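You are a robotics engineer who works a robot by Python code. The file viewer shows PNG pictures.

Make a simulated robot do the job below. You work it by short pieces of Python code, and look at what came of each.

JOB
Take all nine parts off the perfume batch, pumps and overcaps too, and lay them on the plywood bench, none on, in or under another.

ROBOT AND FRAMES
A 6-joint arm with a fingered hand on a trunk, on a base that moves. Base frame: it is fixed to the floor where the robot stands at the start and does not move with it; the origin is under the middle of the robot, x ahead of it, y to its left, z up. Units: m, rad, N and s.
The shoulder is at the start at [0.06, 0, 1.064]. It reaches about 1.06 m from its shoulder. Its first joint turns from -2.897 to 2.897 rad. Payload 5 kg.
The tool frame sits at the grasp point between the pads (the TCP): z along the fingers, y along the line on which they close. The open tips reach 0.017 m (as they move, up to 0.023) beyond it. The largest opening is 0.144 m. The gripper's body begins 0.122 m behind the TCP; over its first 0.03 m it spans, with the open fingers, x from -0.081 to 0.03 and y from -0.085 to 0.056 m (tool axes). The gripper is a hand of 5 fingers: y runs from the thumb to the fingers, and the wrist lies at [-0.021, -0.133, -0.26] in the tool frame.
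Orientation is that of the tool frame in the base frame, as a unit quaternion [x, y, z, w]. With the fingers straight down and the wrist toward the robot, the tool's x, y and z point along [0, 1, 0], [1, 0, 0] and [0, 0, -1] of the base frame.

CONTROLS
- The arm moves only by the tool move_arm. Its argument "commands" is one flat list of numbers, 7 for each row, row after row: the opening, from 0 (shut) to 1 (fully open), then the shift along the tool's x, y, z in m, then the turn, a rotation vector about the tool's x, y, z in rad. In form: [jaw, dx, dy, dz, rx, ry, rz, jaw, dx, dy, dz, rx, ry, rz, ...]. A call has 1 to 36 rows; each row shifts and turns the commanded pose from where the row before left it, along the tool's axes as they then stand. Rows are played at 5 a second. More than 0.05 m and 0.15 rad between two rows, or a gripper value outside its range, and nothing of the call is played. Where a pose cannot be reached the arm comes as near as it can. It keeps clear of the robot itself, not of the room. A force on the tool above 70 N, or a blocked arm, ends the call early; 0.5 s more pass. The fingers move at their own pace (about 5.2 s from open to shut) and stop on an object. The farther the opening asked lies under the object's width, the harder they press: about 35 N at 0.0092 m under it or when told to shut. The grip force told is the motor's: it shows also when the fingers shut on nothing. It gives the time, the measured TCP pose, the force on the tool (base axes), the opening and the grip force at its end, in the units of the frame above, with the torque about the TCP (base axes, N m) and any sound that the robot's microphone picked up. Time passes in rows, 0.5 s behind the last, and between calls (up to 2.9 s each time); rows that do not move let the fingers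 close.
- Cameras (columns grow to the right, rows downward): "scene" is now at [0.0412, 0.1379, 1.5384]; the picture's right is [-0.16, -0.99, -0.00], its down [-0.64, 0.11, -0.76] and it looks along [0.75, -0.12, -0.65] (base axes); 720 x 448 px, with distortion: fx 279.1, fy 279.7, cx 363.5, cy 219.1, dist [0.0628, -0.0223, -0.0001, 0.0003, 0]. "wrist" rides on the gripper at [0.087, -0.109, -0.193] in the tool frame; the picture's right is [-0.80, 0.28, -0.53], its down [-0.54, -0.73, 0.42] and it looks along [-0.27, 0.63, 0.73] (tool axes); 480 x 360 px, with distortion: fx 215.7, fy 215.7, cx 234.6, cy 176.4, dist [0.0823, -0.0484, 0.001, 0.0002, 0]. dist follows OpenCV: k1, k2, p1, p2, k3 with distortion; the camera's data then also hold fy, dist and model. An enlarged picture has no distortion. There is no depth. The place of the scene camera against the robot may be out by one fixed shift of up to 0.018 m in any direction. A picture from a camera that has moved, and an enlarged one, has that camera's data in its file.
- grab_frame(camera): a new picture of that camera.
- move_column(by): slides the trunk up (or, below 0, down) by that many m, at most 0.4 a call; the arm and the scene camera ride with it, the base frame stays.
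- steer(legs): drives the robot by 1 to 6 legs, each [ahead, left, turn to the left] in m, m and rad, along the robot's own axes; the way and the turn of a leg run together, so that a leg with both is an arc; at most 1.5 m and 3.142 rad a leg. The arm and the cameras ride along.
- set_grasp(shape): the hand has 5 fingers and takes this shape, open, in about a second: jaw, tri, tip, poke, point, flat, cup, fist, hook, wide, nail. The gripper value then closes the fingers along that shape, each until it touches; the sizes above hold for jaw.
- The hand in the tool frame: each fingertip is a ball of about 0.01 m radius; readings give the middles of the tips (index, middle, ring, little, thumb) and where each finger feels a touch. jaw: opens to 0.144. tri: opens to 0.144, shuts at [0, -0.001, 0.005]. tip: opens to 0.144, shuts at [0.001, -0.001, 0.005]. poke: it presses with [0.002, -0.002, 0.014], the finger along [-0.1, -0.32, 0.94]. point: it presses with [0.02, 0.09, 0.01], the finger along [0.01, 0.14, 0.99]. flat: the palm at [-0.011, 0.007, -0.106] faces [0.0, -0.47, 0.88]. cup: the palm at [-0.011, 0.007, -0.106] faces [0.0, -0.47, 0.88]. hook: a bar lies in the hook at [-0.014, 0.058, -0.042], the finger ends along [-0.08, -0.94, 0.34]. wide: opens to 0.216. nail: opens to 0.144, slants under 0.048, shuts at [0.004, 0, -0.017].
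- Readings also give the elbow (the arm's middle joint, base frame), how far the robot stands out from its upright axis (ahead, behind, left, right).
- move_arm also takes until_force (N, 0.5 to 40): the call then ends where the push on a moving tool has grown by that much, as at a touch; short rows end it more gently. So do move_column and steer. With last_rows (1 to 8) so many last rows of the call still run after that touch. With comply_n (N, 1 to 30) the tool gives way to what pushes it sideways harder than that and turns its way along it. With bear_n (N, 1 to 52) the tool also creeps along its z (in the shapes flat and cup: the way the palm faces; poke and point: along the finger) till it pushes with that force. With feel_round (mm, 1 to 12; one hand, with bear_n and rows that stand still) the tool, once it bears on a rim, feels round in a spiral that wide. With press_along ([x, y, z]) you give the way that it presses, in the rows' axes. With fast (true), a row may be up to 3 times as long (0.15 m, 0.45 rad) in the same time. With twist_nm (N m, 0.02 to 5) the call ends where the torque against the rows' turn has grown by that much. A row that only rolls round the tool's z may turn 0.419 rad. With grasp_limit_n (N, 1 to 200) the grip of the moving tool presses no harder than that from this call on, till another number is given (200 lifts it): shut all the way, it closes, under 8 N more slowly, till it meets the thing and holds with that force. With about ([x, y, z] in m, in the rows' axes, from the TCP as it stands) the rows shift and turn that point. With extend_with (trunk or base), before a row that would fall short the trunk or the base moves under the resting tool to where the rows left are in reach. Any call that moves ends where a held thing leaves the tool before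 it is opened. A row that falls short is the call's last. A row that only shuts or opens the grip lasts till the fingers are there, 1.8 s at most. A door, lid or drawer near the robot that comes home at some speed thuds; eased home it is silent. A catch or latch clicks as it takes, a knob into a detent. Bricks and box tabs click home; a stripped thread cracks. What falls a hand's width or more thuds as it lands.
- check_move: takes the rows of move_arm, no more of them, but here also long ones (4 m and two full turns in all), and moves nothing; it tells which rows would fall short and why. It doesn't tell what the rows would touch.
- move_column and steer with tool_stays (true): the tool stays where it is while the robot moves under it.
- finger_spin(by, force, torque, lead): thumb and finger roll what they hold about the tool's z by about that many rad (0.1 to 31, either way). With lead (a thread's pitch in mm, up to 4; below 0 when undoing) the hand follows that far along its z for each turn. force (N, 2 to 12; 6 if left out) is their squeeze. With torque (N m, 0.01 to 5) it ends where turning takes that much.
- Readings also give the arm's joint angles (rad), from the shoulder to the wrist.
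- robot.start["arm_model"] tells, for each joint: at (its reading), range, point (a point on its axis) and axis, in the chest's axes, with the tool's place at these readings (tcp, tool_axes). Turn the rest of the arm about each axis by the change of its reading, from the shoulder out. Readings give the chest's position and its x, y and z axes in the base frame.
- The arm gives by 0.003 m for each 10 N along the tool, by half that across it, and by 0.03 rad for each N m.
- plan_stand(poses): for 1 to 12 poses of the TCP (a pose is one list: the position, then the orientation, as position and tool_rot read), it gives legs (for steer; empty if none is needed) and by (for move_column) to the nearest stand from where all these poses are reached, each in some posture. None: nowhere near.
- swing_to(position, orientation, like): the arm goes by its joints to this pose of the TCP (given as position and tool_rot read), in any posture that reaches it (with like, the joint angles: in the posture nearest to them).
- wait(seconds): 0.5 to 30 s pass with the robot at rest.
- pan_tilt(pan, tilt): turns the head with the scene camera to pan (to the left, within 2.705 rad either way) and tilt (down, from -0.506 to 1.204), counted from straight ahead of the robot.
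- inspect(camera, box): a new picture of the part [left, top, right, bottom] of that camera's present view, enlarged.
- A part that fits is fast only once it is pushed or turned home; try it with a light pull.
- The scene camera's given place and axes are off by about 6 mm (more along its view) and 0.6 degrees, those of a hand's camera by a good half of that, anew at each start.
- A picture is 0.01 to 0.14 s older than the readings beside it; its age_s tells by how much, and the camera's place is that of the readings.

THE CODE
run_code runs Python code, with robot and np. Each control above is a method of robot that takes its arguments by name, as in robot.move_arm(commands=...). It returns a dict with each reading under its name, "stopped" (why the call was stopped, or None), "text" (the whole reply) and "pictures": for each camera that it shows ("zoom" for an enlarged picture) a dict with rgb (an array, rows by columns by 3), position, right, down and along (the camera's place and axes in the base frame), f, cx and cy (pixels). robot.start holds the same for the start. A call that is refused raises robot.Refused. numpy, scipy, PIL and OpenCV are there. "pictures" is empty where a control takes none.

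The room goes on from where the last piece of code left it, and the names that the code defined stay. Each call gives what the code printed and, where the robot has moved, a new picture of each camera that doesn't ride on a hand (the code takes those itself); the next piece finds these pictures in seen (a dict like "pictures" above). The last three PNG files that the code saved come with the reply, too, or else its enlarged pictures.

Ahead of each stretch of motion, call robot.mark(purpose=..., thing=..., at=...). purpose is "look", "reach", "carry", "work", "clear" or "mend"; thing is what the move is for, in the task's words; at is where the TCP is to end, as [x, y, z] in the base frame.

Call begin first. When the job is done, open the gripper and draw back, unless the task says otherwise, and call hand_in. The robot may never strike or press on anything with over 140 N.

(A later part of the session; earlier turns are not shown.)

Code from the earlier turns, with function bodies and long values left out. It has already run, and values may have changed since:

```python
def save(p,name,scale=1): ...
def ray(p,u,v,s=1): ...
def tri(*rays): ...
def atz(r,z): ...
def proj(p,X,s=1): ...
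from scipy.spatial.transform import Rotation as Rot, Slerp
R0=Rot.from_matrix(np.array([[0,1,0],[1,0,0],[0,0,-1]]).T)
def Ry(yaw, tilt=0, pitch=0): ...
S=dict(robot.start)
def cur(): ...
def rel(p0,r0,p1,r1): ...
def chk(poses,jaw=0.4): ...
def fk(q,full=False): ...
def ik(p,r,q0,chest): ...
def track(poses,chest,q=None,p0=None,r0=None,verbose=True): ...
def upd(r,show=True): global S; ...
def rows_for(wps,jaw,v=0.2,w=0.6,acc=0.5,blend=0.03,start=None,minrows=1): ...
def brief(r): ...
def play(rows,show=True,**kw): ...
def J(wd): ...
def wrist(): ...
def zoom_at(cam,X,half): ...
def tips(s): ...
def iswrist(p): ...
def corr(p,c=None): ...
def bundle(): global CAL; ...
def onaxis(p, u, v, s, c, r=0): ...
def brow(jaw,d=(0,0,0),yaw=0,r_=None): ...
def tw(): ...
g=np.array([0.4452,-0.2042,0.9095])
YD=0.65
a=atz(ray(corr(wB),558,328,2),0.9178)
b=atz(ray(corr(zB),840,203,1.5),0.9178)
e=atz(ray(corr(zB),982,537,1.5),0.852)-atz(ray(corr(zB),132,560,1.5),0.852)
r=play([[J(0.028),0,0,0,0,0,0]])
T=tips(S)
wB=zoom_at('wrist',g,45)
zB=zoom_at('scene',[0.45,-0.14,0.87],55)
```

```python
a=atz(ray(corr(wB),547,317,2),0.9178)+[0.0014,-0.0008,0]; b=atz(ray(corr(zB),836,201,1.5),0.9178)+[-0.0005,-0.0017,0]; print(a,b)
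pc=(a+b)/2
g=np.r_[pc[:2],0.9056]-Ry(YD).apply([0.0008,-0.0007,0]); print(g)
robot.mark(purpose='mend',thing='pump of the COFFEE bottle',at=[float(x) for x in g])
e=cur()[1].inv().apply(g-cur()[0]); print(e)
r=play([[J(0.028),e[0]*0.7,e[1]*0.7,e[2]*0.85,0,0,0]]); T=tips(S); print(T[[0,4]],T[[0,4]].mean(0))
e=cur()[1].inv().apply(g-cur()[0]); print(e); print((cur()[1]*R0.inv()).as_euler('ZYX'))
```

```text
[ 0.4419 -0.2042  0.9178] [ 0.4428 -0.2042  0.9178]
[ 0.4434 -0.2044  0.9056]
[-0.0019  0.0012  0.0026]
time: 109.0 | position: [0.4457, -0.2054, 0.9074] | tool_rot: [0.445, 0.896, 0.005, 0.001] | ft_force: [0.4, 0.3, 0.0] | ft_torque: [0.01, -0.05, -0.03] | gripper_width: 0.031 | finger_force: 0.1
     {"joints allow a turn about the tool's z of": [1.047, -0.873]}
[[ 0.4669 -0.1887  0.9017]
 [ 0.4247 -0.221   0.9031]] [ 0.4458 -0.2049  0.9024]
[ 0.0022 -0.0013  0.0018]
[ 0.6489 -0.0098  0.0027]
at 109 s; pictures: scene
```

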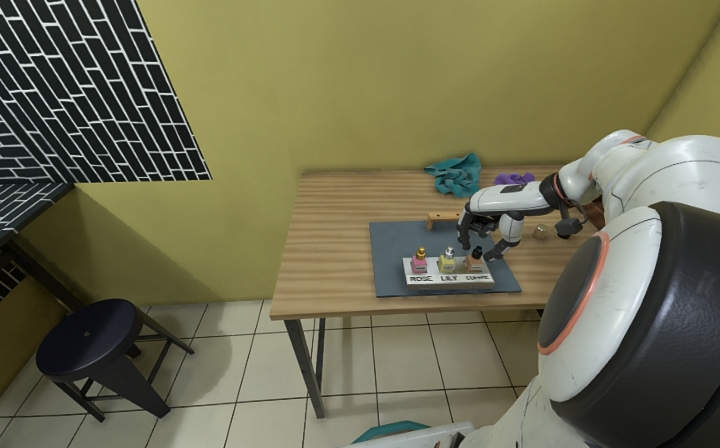

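```python
q0=np.array(S['joint angles'])
r=play([[J(0.028),0.0001,-0.0001,0.0008,0,0,0]]*2); T=tips(S); print(T[[0,4]],T[[0,4]].mean(0))
e=cur()[1].inv().apply(g-cur()[0]); print(e); print((cur()[1]*R0.inv()).as_euler('ZYX')); print(np.array(S['joint angles'])-q0, S['joint angles'],S['chest position'])
```

```text
time: 109.7 | position: [0.447, -0.2058, 0.906] | tool_rot: [0.445, 0.896, 0.005, 0.002] | ft_force: [0.1, 0.4, 0.7] | ft_torque: [0.03, 0.02, 0.02] | gripper_width: 0.0306 | finger_force: 0.1
     {"joints allow a turn about the tool's z of": [1.047, -0.873]}
[[ 0.4682 -0.1891  0.9003]
 [ 0.4274 -0.2206  0.9013]] [ 0.4478 -0.2049  0.9008]
[ 0.0033 -0.0021  0.0004]
[ 0.6489 -0.0107  0.0009]
[ 0.002  0.     0.     0.004  0.002 -0.004 -0.003] [0.81, -0.047, 0.0, 1.969, 0.278, 1.459, -2.124] [0.0008, -0.0006, 0.915]
at 110 s; pictures: scene
```

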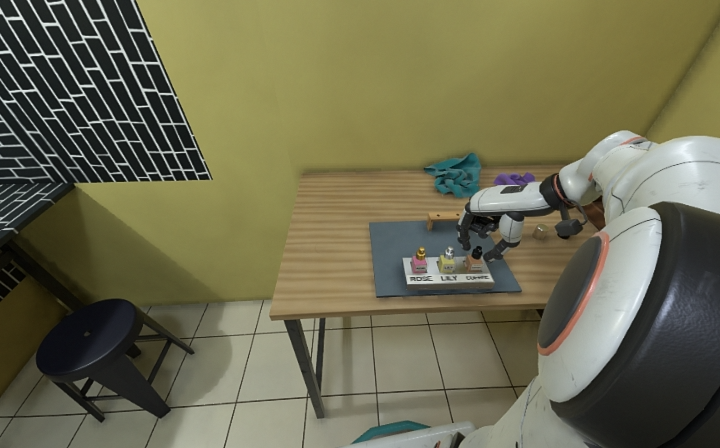

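```python
r=play([[J(0.028),0.0014,-0.0009,0.0002,0,0,0]]*2); T=tips(S); print(T[[0,4]],T[[0,4]].mean(0))
e=cur()[1].inv().apply(g-cur()[0]); print(e)
if abs(e[0])<0.0012 and abs(e[2])<0.001:
    r=play([brow(0)],grasp_limit_n=30); print(r['fingertips']); print(tips(S)[[0,4]]); tw()
wB=zoom_at('wrist',g,45);zB=zoom_at('scene',g-[0,0,0.02],35)
save(wB,'b.png',2); save(zB,'c.png',1.5)
```

```text
time: 110.6 | position: [0.444, -0.2055, 0.9047] | tool_rot: [0.445, 0.896, 0.005, 0.002] | ft_force: [0.8, -0.6, -0.5] | ft_torque: [-0.02, 0.02, -0.04] | gripper_width: 0.0313 | finger_force: 0.0
     {"joints allow a turn about the tool's z of": [1.047, -0.873]}
[[ 0.462  -0.1872  0.8991]
 [ 0.4244 -0.2203  0.9   ]] [ 0.4432 -0.2037  0.8996]
[ 0.0012  0.0002 -0.0009]
at 111 s; pictures: scene, b.png, c.png
```

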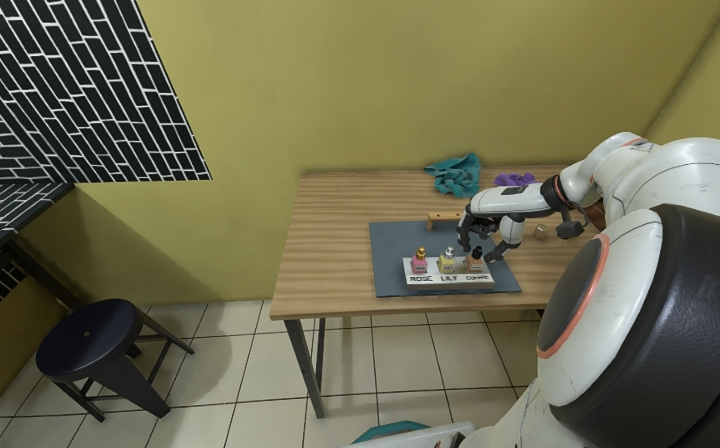

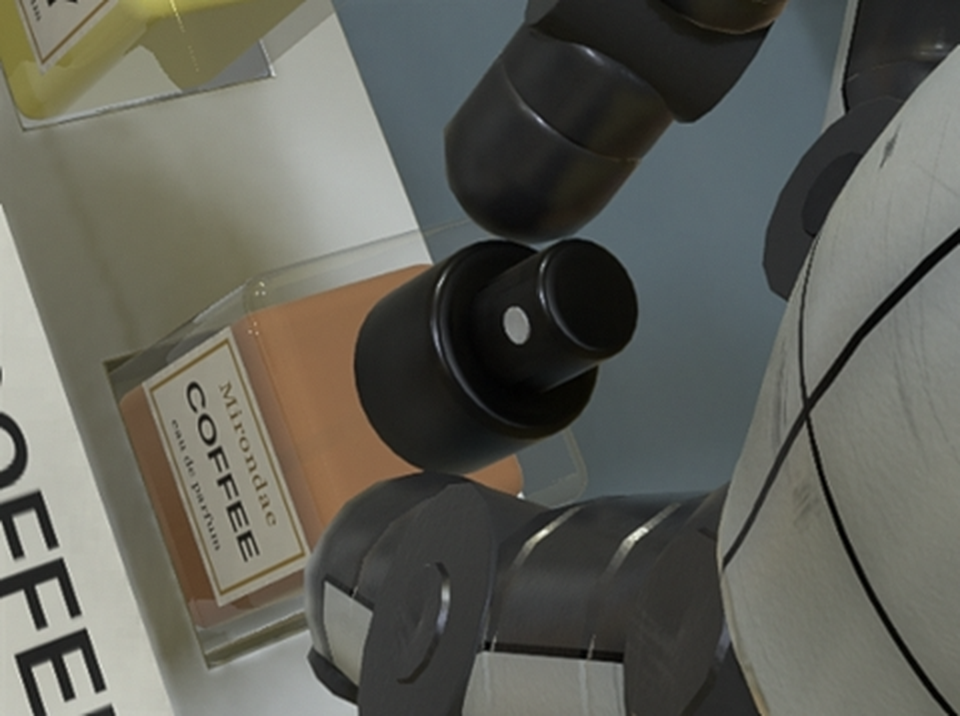

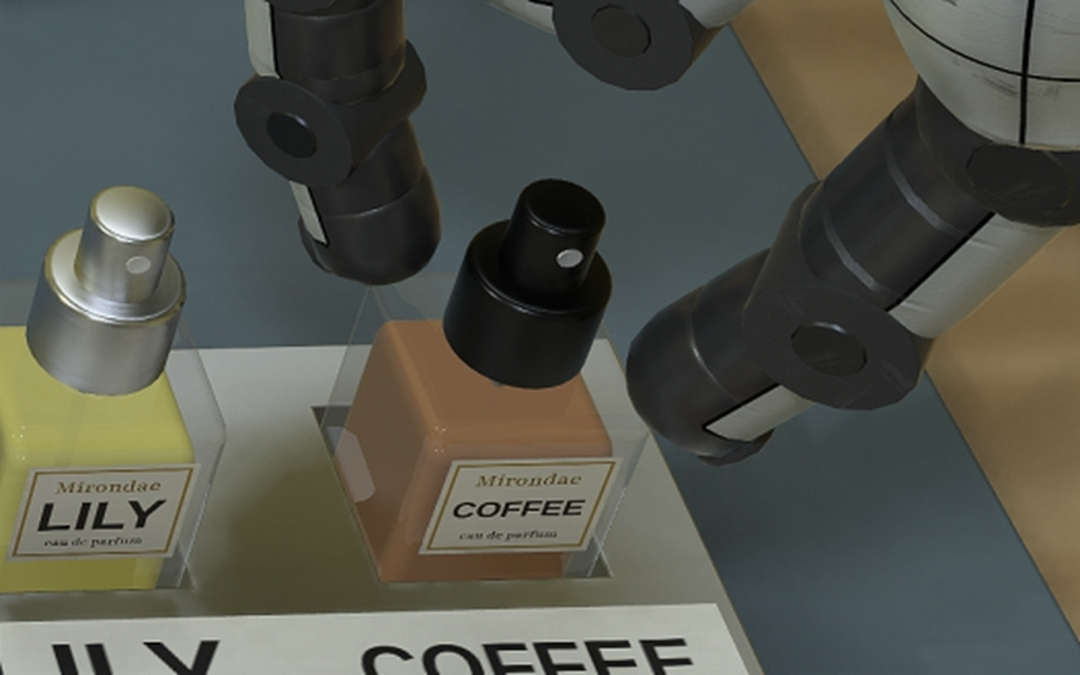

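```python
r=play([[0,0.0002,0,-0.0005,0,0,0],[0,0,0,0,0,0,0]],grasp_limit_n=30); print(r['fingertips']); print(tips(S)[[0,4]]); tw()
wB=zoom_at('wrist',g,45);zB=zoom_at('scene',g-[0,0,0.02],35)
save(wB,'b.png',2); save(zB,'c.png',1.5)
```

```text
time: 112.3 | position: [0.4438, -0.2053, 0.9048] | tool_rot: [0.445, 0.896, 0.004, 0.001] | ft_force: [-1.2, 0.6, -0.1] | ft_torque: [0.0, 0.01, 0.04] | gripper_width: 0.0177 | finger_force: 12.6
     {'touch': [[0.0013, 0.0124, 0.0053], None, None, None, [-0.0003, -0.0102, 0.0061]], "joints allow a turn about the tool's z of": [1.047, -0.873]}
[[0.0025, 0.0186, 0.0059], [-0.013, -0.0052, -0.0745], [-0.0346, -0.0089, -0.0843], [-0.0523, -0.0104, -0.0935], [-0.0011, -0.017, 0.0041]]
[[ 0.4571 -0.192   0.8991]
 [ 0.4309 -0.2164  0.9006]]
tool F [ 1.2 -0.6  0.1] tool T [ 0.01  0.01 -0.04]
at 112 s; pictures: scene, b.png, c.png
```

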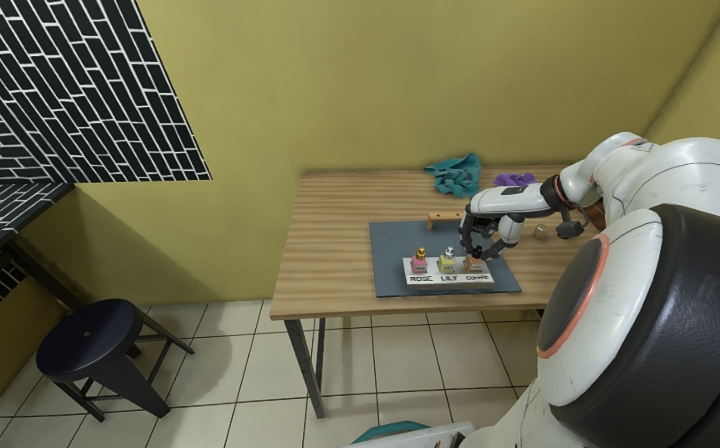

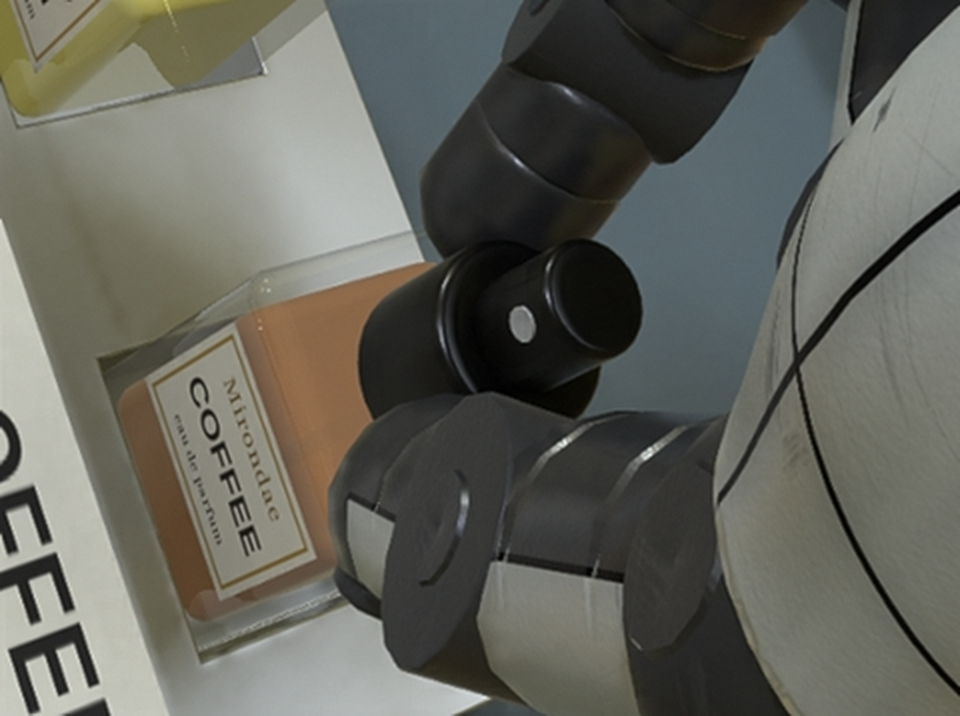

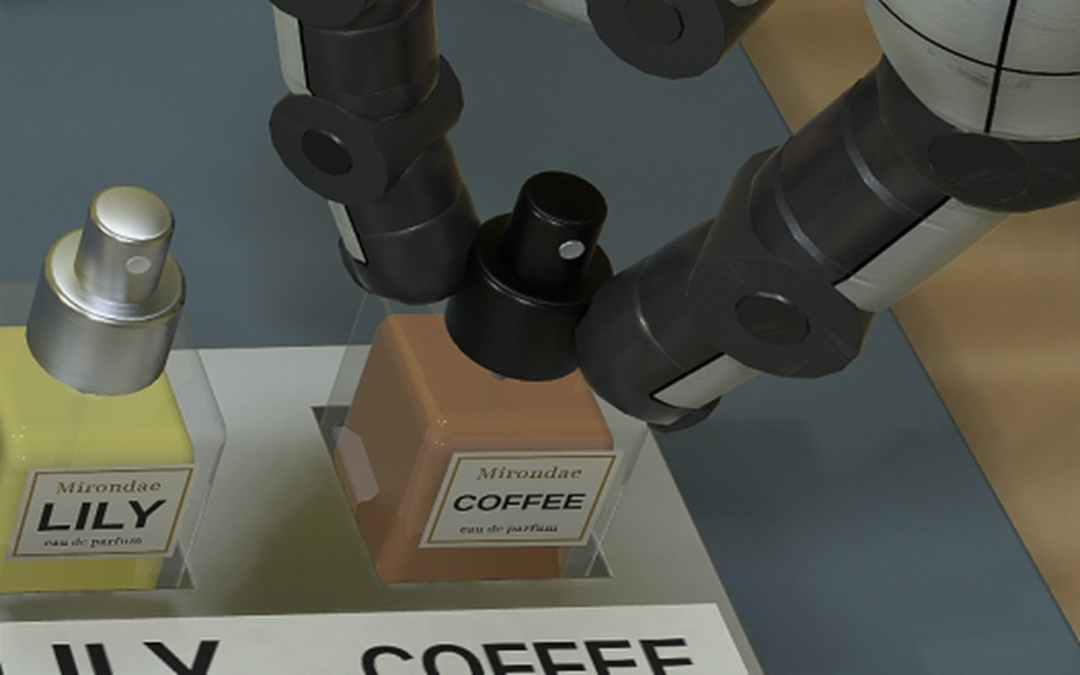

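```python
robot.mark(purpose='work',thing='pump of the COFFEE bottle',at=[0.436,-0.211,0.912])
def st():
    print(S['fingertips'][0],S['fingertips'][4],'ypr',(cur()[1]*R0.inv()).as_euler('ZYX')); tw()
def pics():
    global wB,zB
    wB=zoom_at('wrist',cur()[0]-[0,0,0.01],45);zB=zoom_at('scene',g-[0,0,0.02],35)
    save(wB,'b.png',2); save(zB,'c.png',1.5)
r=play([[0,0,-0.0011,0,-0.027,0,0]]*8,twist_nm=0.7); st(); pics()
```

```text
time: 114.4 | position: [0.4346, -0.2093, 0.9072] | tool_rot: [0.44, 0.891, 0.098, 0.048] | ft_force: [-3.6, 1.3, 5.8] | ft_torque: [-0.27, 0.42, 0.06] | gripper_width: 0.0164 | finger_force: 29.4
     {'touch': [[-0.0009, 0.0132, 0.0054], None, None, None, [-0.0015, -0.0128, 0.0096]], "joints allow a turn about the tool's z of": [1.047, -0.524]}
[0.0006, 0.0184, 0.0049] [-0.0033, -0.0155, 0.0033] ypr [ 0.6533 -0.2187  0.0007]
tool F [ 3.2 -0.8 -6.1] tool T [ 0.5   0.05 -0.05]
at 114 s; pictures: scene, b.png, c.png
```

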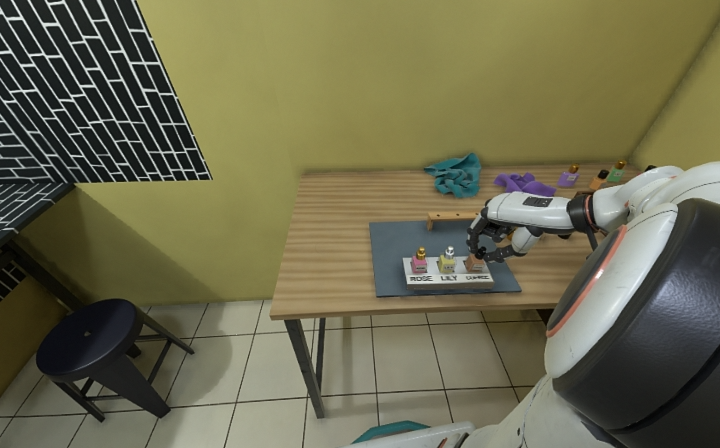

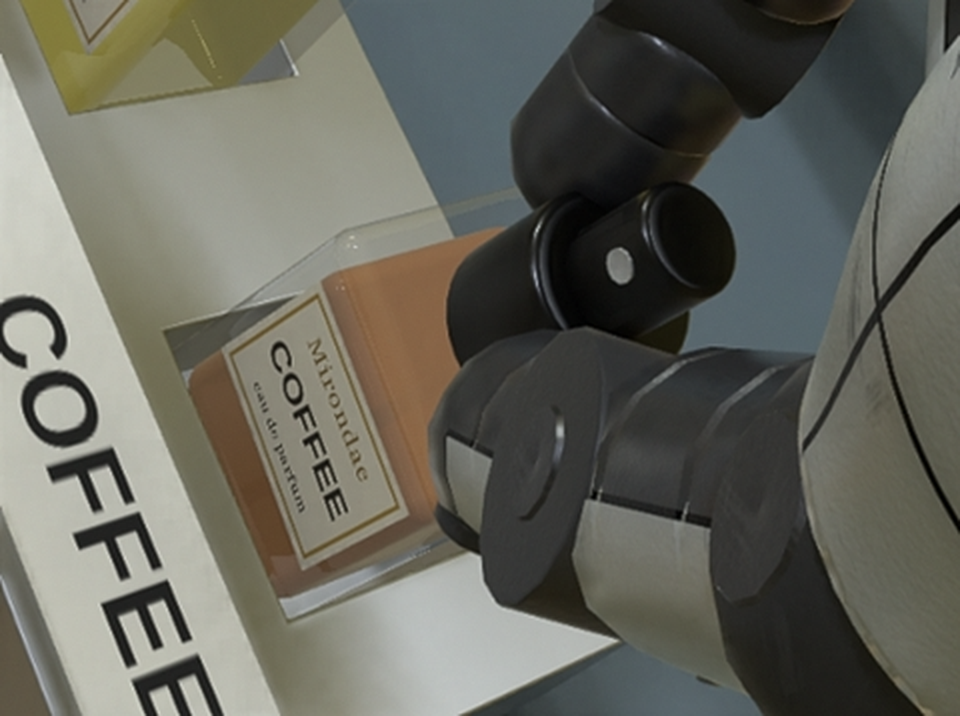

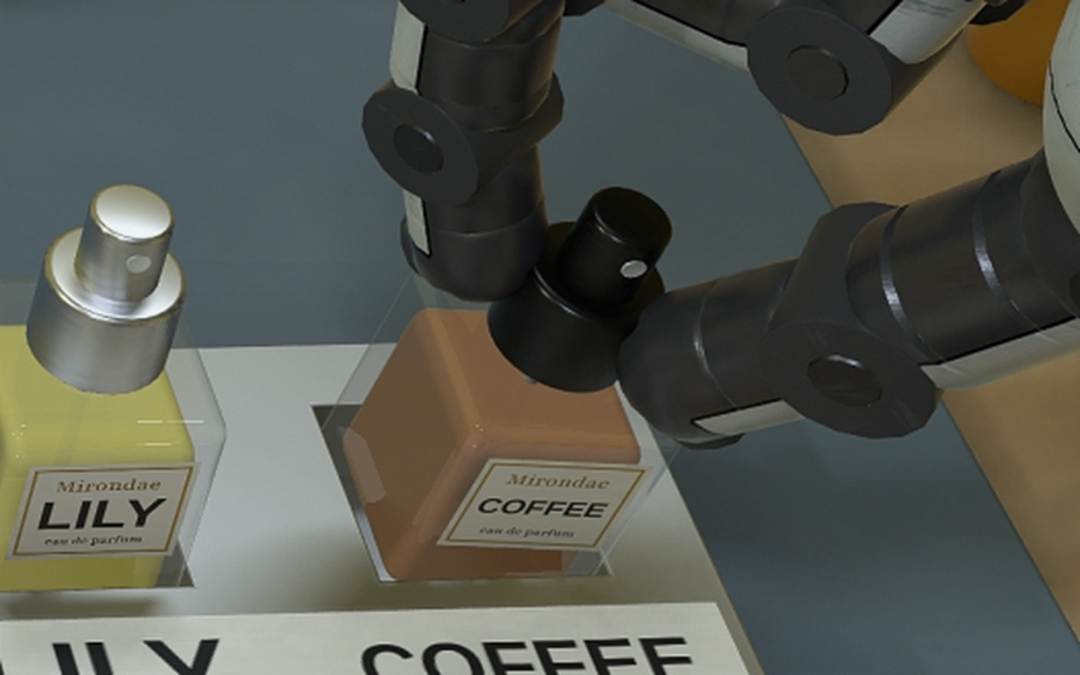

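```python
r=play([[0,0.0003,-0.0002,-0.0018,-0.012,0,0]]*4,until_force=22); st(); pics()
```

```text
time: 115.9 | position: [0.4316, -0.2087, 0.9114] | tool_rot: [0.436, 0.889, 0.125, 0.056] | ft_force: [-1.5, 2.3, 0.7] | ft_torque: [0.06, 0.03, 0.04] | gripper_width: 0.0 | finger_force: 29.6
     {'stopped': 'stopped in row 4: the held thing left the tool; the commanded pose is now the measured one', "joints allow a turn about the tool's z of": [1.047, -0.524], 'stopped in row 4': 'the held thing left the tool; the commanded pose is now the measured one'}
[0.0033, 0.0043, 0.005] [0.0001, -0.0103, 0.0031] ypr [ 0.6575 -0.2747  0.0098]
tool F [ 2.7  0.4 -0.6] tool T [-0.01  0.07 -0.02]
at 116 s; pictures: scene, b.png, c.png
```

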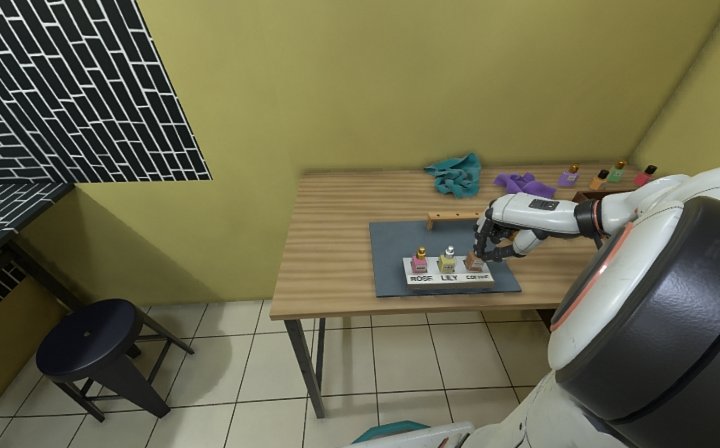

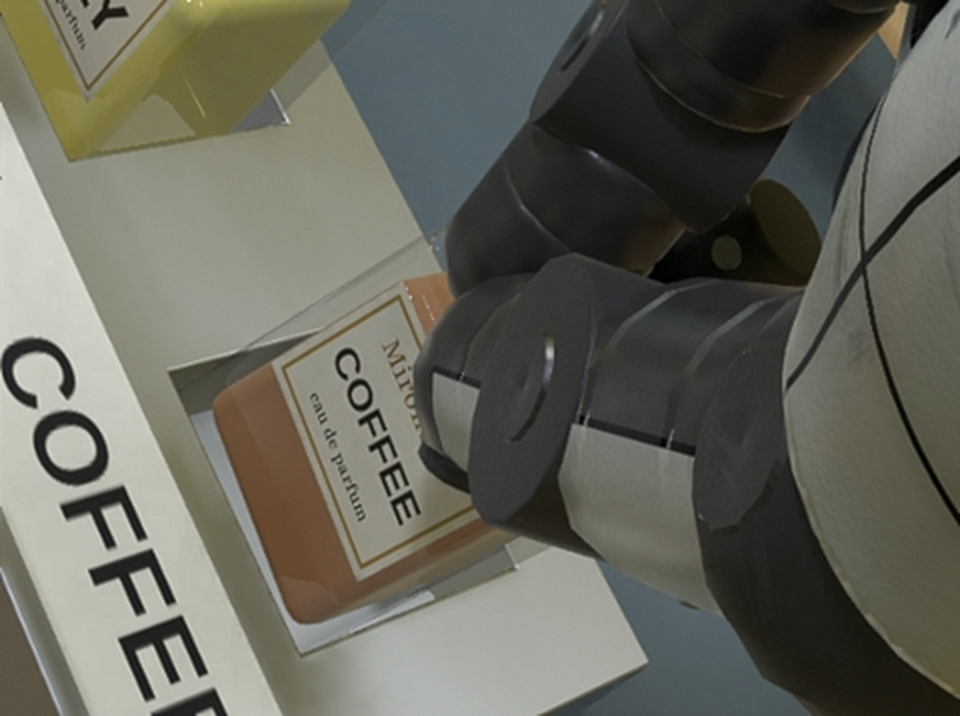

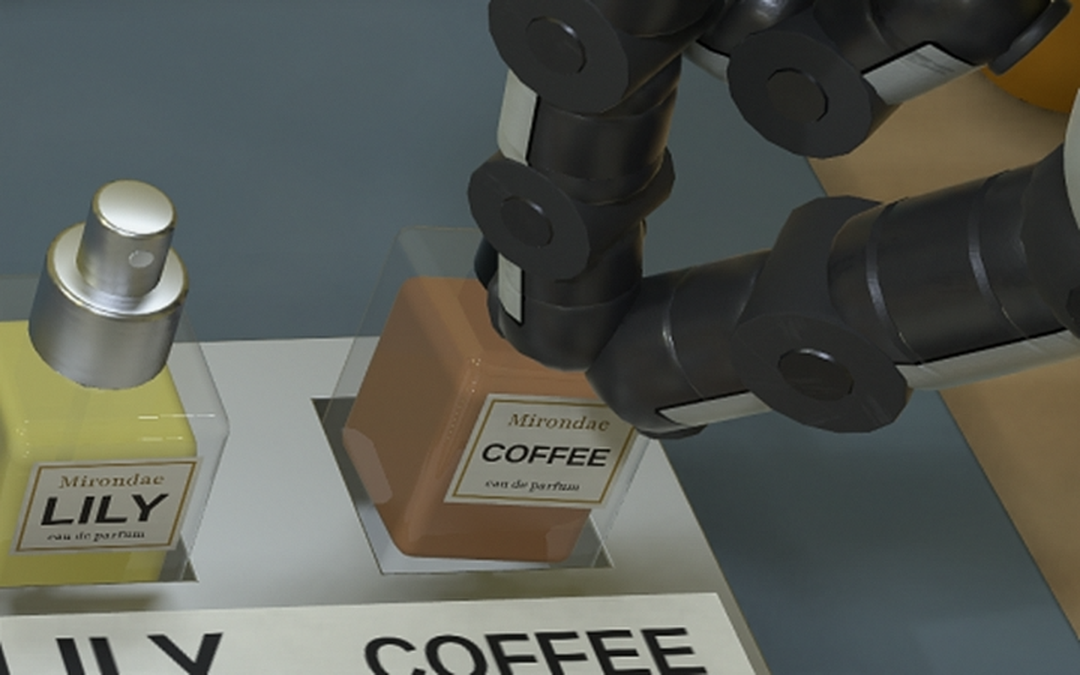

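```python
robot.mark(purpose='mend',thing='pump of the COFFEE bottle',at=[0.443,-0.205,0.955])
# from here on keep the commanded pose
CP=[cur()[0],cur()[1]]
_play=play
def play(rows,show=True,**kw):
    r=_play(rows,show,**kw)
    if r['stopped']:
        CP[0],CP[1]=cur()
    else:
        for row in rows:
            CP[0]=CP[0]+CP[1].apply(row[1:4]); CP[1]=CP[1]*Rot.from_rotvec(row[4:7])
    if show: print('     cmd',CP[0],'err',cur()[0]-CP[0])
    return r
def go(wps,jaw,**kw):
    k2={k:kw.pop(k) for k in list(kw) if k in('v','w','acc','blend','minrows')}
    return play(rows_for(wps,jaw,start=(CP[0].copy(),CP[1]),**k2),**kw)
r=play([[J(0.030),0,0,0,0,0,0]])
Y2=-0.137
r=go([([0.440,-0.206,0.925],Ry(0.6,0,-0.2)),([0.4435,-0.2048,0.955],Ry(Y2+0.05))],J(0.04),v=0.1,w=0.7)
upd(robot.set_grasp(shape='tri'),False)
wB=zoom_at('wrist',g,45);zB=zoom_at('scene',[0.45,-0.14,0.87],55)
save(wB,'b.png',2); save(zB,'c.png',1.5)
```

```text
time: 117.2 | position: [0.4319, -0.2092, 0.912] | tool_rot: [0.436, 0.89, 0.123, 0.057] | ft_force: [-0.8, 0.3, 0.4] | ft_torque: [0.0, -0.05, -0.03] | gripper_width: 0.0338 | finger_force: 0.2
     {'mean force': [-1.1, 0.92, 0.03], "joints allow a turn about the tool's z of": [1.047, -0.524]}
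     cmd [ 0.4316 -0.2087  0.9114] err [ 0.0003 -0.0005  0.0006]
time: 119.2 | position: [0.4429, -0.2036, 0.9541] | tool_rot: [0.738, 0.675, -0.004, 0.001] | ft_force: [-0.8, 0.2, 0.2] | ft_torque: [-0.02, 0.04, -0.03] | gripper_width: 0.04 | finger_force: 0.0
     {"joints allow a turn about the tool's z of": [3.316, -1.571]}
     cmd [ 0.4435 -0.2048  0.955 ] err [-0.0006  0.0012 -0.0009]
at 120 s; pictures: scene, b.png, c.png
```

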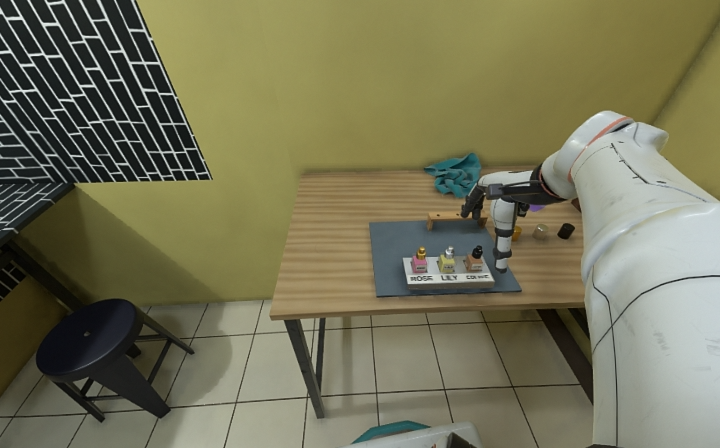

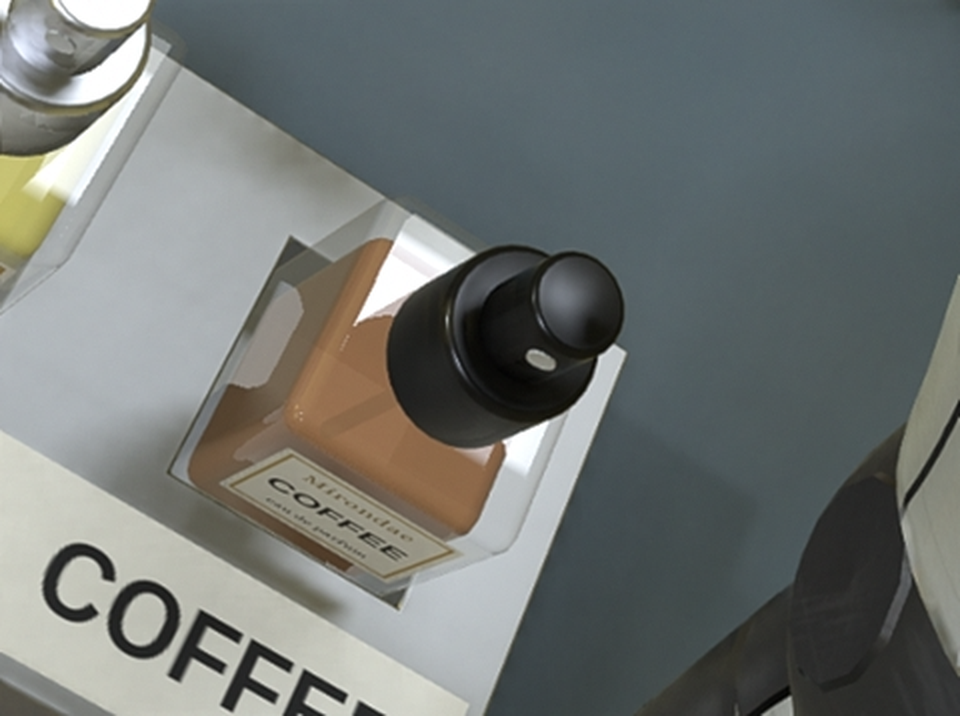

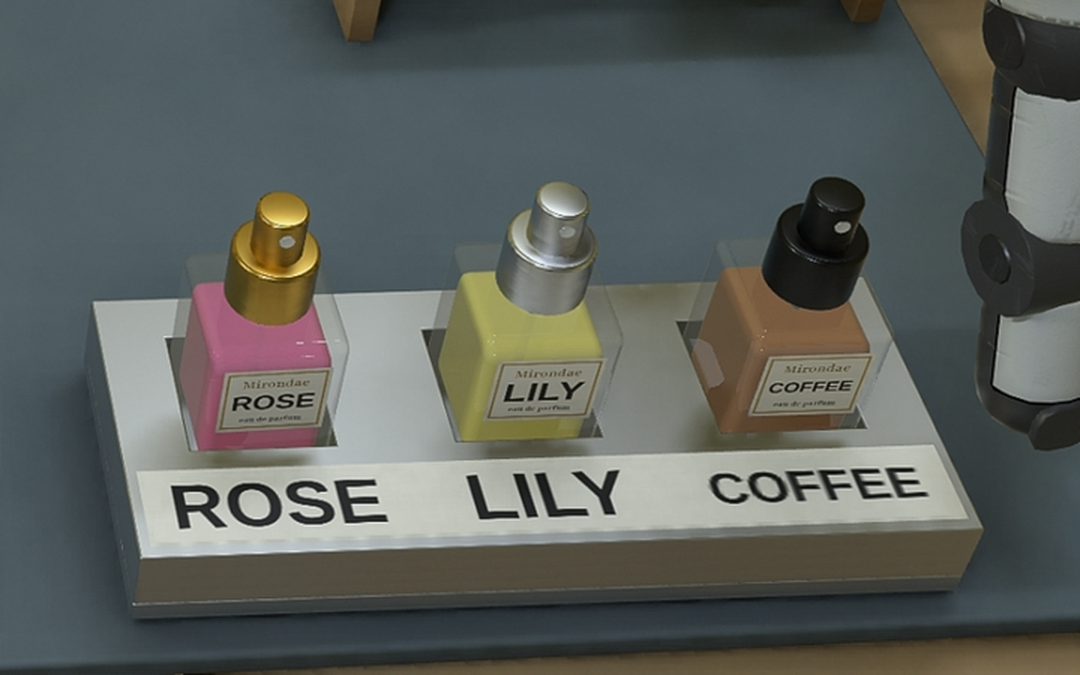

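```python
a=atz(ray(corr(wB),578,302,2),0.9178); b=atz(ray(corr(zB),839,196,1.5),0.9178)+[-0.0005,-0.0017,0]; print(a,b)
pc=(a+b)/2
g=np.r_[pc[:2]+[0.0008,0],0.9058]
robot.mark(purpose='reach',thing='pump of the COFFEE bottle',at=[float(x) for x in g])
r=go([(g+[0,0,0.025],Ry(Y2+0.05)),(g,Ry(Y2+0.05,0,-0.02))],J(0.032),v=0.015,blend=0.01); st(); print(S['fingertips']); print(tips(S)[[0,1,4]]); pics()
```

```text
[ 0.4441 -0.2035  0.9178] [ 0.444  -0.2054  0.9178]
time: 123.8 | position: [0.445, -0.2054, 0.9051] | tool_rot: [0.737, 0.676, 0.001, 0.008] | ft_force: [-0.2, 0.2, -0.3] | ft_torque: [0.02, 0.05, 0.0] | gripper_width: 0.0336 | finger_force: 0.0
     {"joints allow a turn about the tool's z of": [0.175, -1.571]}
     cmd [ 0.4448 -0.2044  0.9058] err [ 0.0002 -0.001  -0.0007]
[0.0121, 0.0257, 0.0061] [-0.0002, -0.028, 0.0043] ypr [-0.0862 -0.0131 -0.0093]
tool F [ 0.2 -0.2  0.3] tool T [ 0.05  0.02 -0.  ]
[[0.0121, 0.0257, 0.0061], [-0.0124, 0.0264, 0.0061], [-0.0357, -0.0103, -0.0791], [-0.0516, -0.012, -0.0878], [-0.0002, -0.028, 0.0043]]
[[ 0.4717 -0.1956  0.8992]
 [ 0.4703 -0.2201  0.8995]
 [ 0.4171 -0.2032  0.9004]]
at 124 s; pictures: scene, b.png, c.png
```

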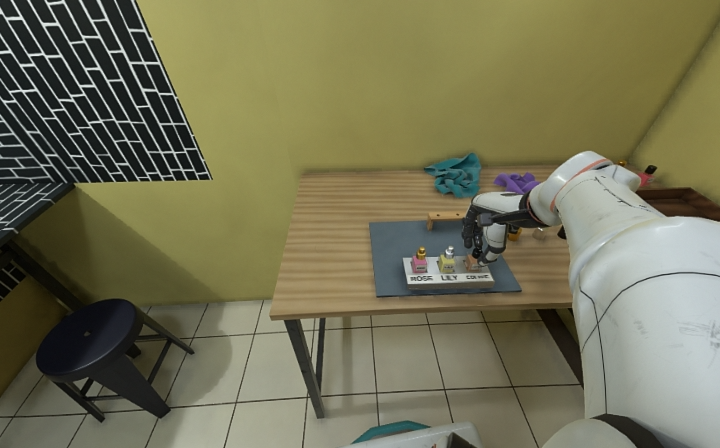

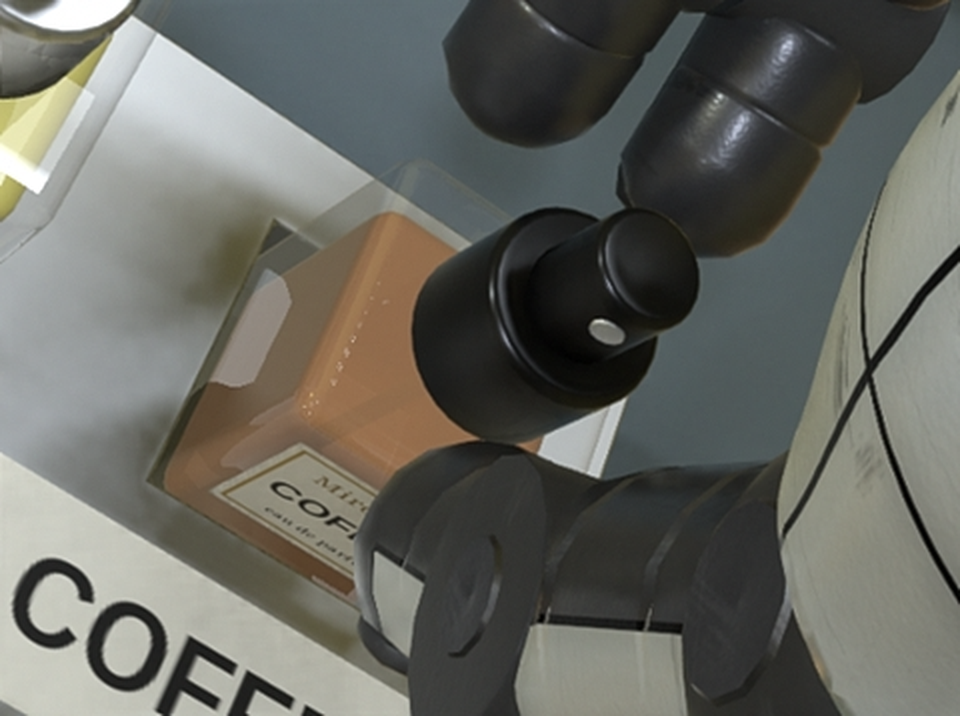

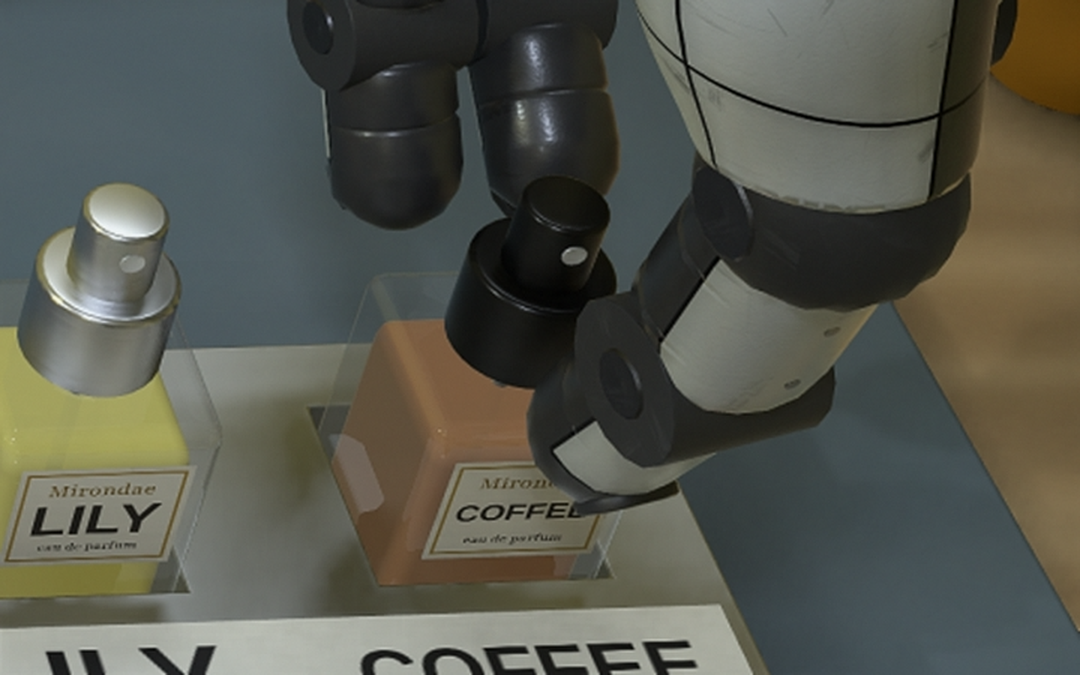

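```python
r=play([[0,0.0003,0,-0.001,0,0,0],[0,0,0,0,0,0,0]],grasp_limit_n=25); print(r['fingertips']); print(tips(S)[[0,1,4]]); tw(); pics()
```

```text
time: 124.7 | position: [0.4457, -0.2064, 0.9056] | tool_rot: [0.737, 0.676, 0.001, 0.008] | ft_force: [-0.4, -0.4, -0.2] | ft_torque: [0.01, 0.03, -0.03] | gripper_width: 0.0161 | finger_force: 0.1
     {'touch': [[0.0069, 0.0085, 0.0049], None, None, None, [0.0004, -0.0113, 0.004]], "joints allow a turn about the tool's z of": [0.175, -1.571]}
     cmd [ 0.4448 -0.2041  0.9068] err [ 0.0009 -0.0023 -0.0012]
[[0.0117, 0.0155, 0.006], [-0.0126, 0.0165, 0.0061], [-0.0357, -0.0103, -0.0791], [-0.0516, -0.012, -0.0878], [0.0004, -0.0209, 0.0041]]
[[ 0.4622 -0.1961  0.8997]
 [ 0.4611 -0.2204  0.8998]
 [ 0.425  -0.2042  0.9012]]
tool F [-0.4 -0.4  0.2] tool T [0.03 0.01 0.03]
at 125 s; pictures: scene, b.png, c.png
```

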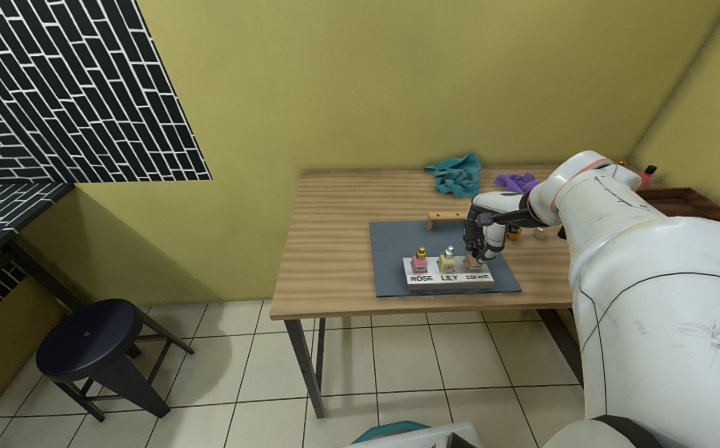

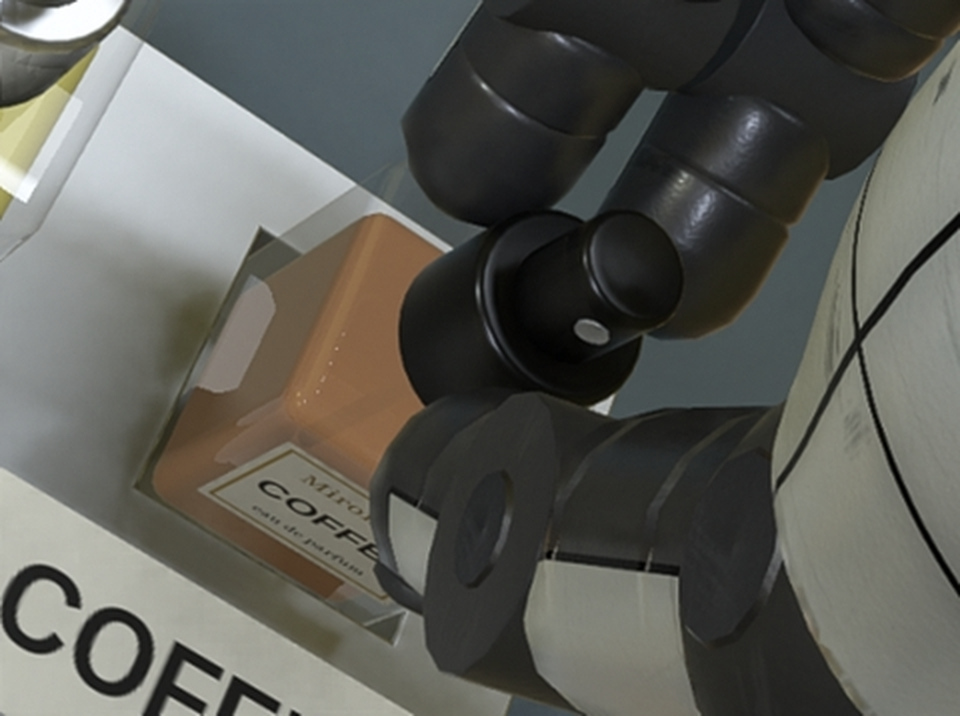

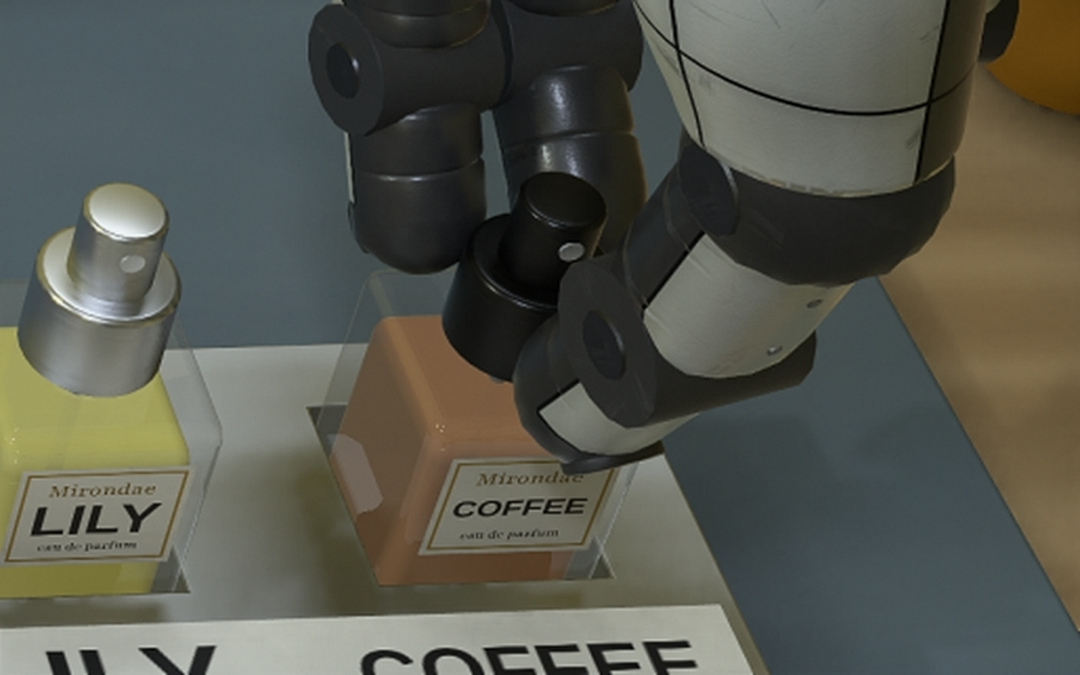

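```python
r=play([[0,0,0,0,0,0,0]]*3,grasp_limit_n=25); print(r['fingertips']); print(tips(S)[[0,1,4]]); tw(); pics()
```

```text
time: 125.8 | position: [0.4457, -0.2064, 0.9055] | tool_rot: [0.737, 0.676, 0.001, 0.009] | ft_force: [-0.3, 0.4, -0.4] | ft_torque: [-0.01, -0.02, 0.01] | gripper_width: 0.0093 | finger_force: 20.5
     {'mean force': [0.29, 0.02, 0.09], 'touch': [[0.0085, 0.0071, 0.0052], [-0.0072, 0.0069, 0.0051], None, None, [0.0005, -0.0095, 0.0035]], "joints allow a turn about the tool's z of": [0.175, -1.571]}
     cmd [ 0.4448 -0.2041  0.9068] err [ 0.0009 -0.0023 -0.0013]
[[0.0136, 0.0132, 0.0063], [-0.0116, 0.0118, 0.005], [-0.0349, -0.0095, -0.0876], [-0.0512, -0.0094, -0.0959], [0.0003, -0.018, 0.0046]]
[[ 0.4601 -0.1941  0.8992]
 [ 0.4565 -0.219   0.9008]
 [ 0.4279 -0.2046  0.9006]]
tool F [ 0.4 -0.3  0.4] tool T [-0.02 -0.01 -0.01]
at 126 s; pictures: scene, b.png, c.png
```

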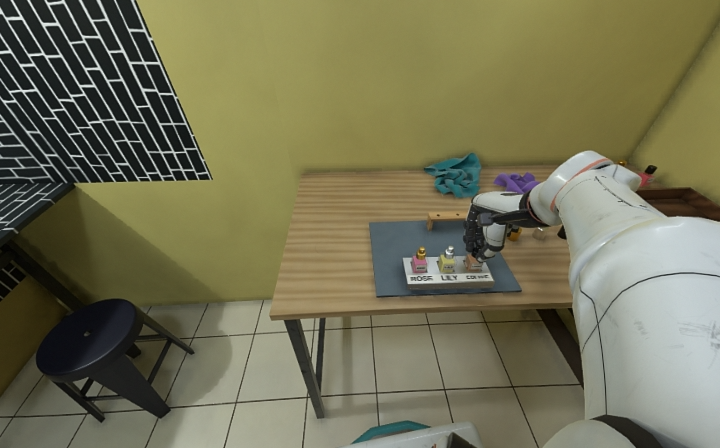

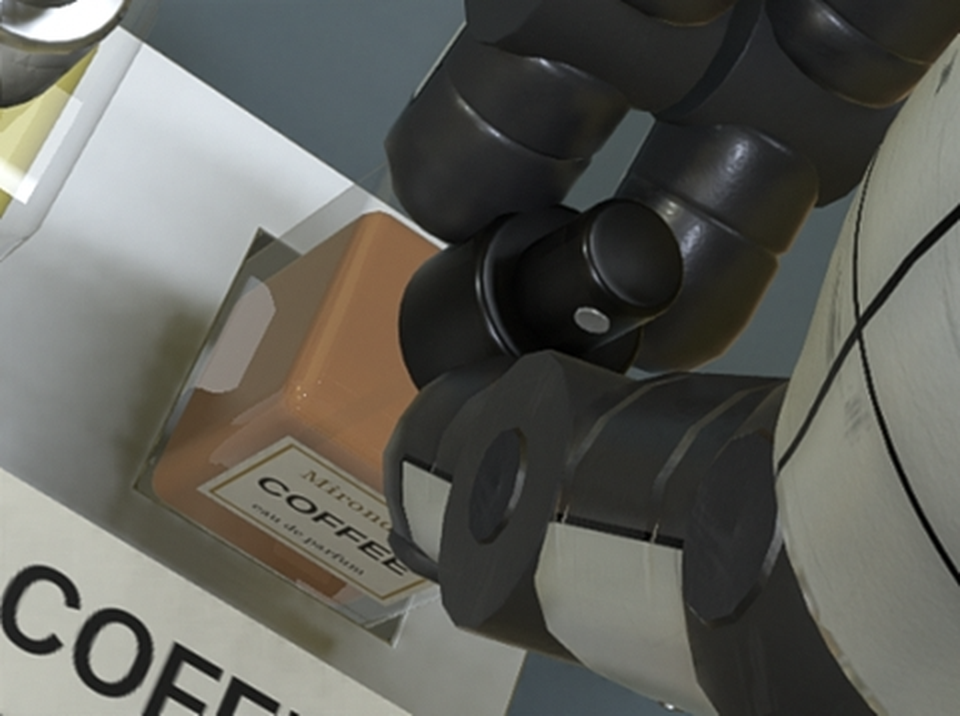

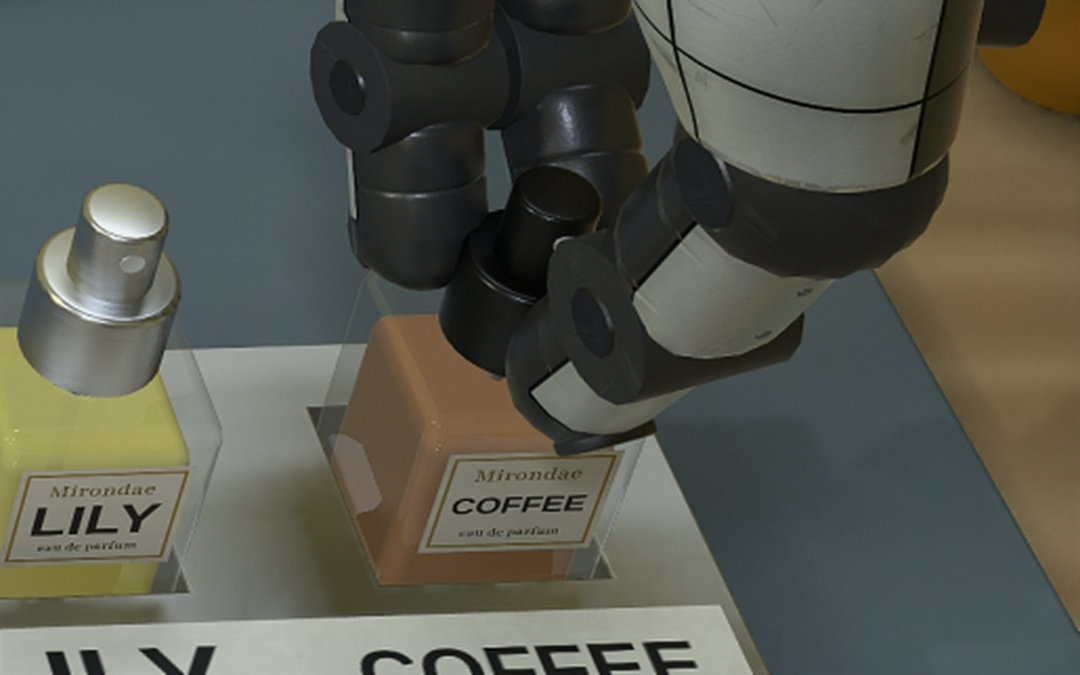

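```python
robot.mark(purpose='work',thing='pump of the COFFEE bottle',at=[0.445,-0.205,0.912])
r=play([brow(0,[0,-0.00015,-0.0001],yaw=0.055)]*8,twist_nm=0.5); print(r['fingertips']); tw(); pics()
```

```text
time: 127.8 | position: [0.4453, -0.2061, 0.9057] | tool_rot: [0.572, 0.82, 0.007, 0.012] | ft_force: [0.2, -1.1, 1.2] | ft_torque: [-0.04, -0.01, -0.14] | gripper_width: 0.0082 | finger_force: 25.1
     {'touch': [[0.0078, 0.0098, 0.0052], [-0.0057, 0.006, 0.0062], None, None, [0.004, -0.0102, 0.0038]], "joints allow a turn about the tool's z of": [0.698, -1.047]}
     cmd [ 0.4451 -0.2053  0.906 ] err [ 0.0002 -0.0008 -0.0003]
[[0.0129, 0.0143, 0.0061], [-0.0129, 0.0094, 0.0045], [-0.0349, -0.0063, -0.0931], [-0.0528, -0.0075, -0.0997], [0.0034, -0.0177, 0.0041]]
tool F [-1.1 -0.2 -1.2] tool T [ 0.01 -0.04  0.14]
at 128 s; pictures: scene, b.png, c.png
```

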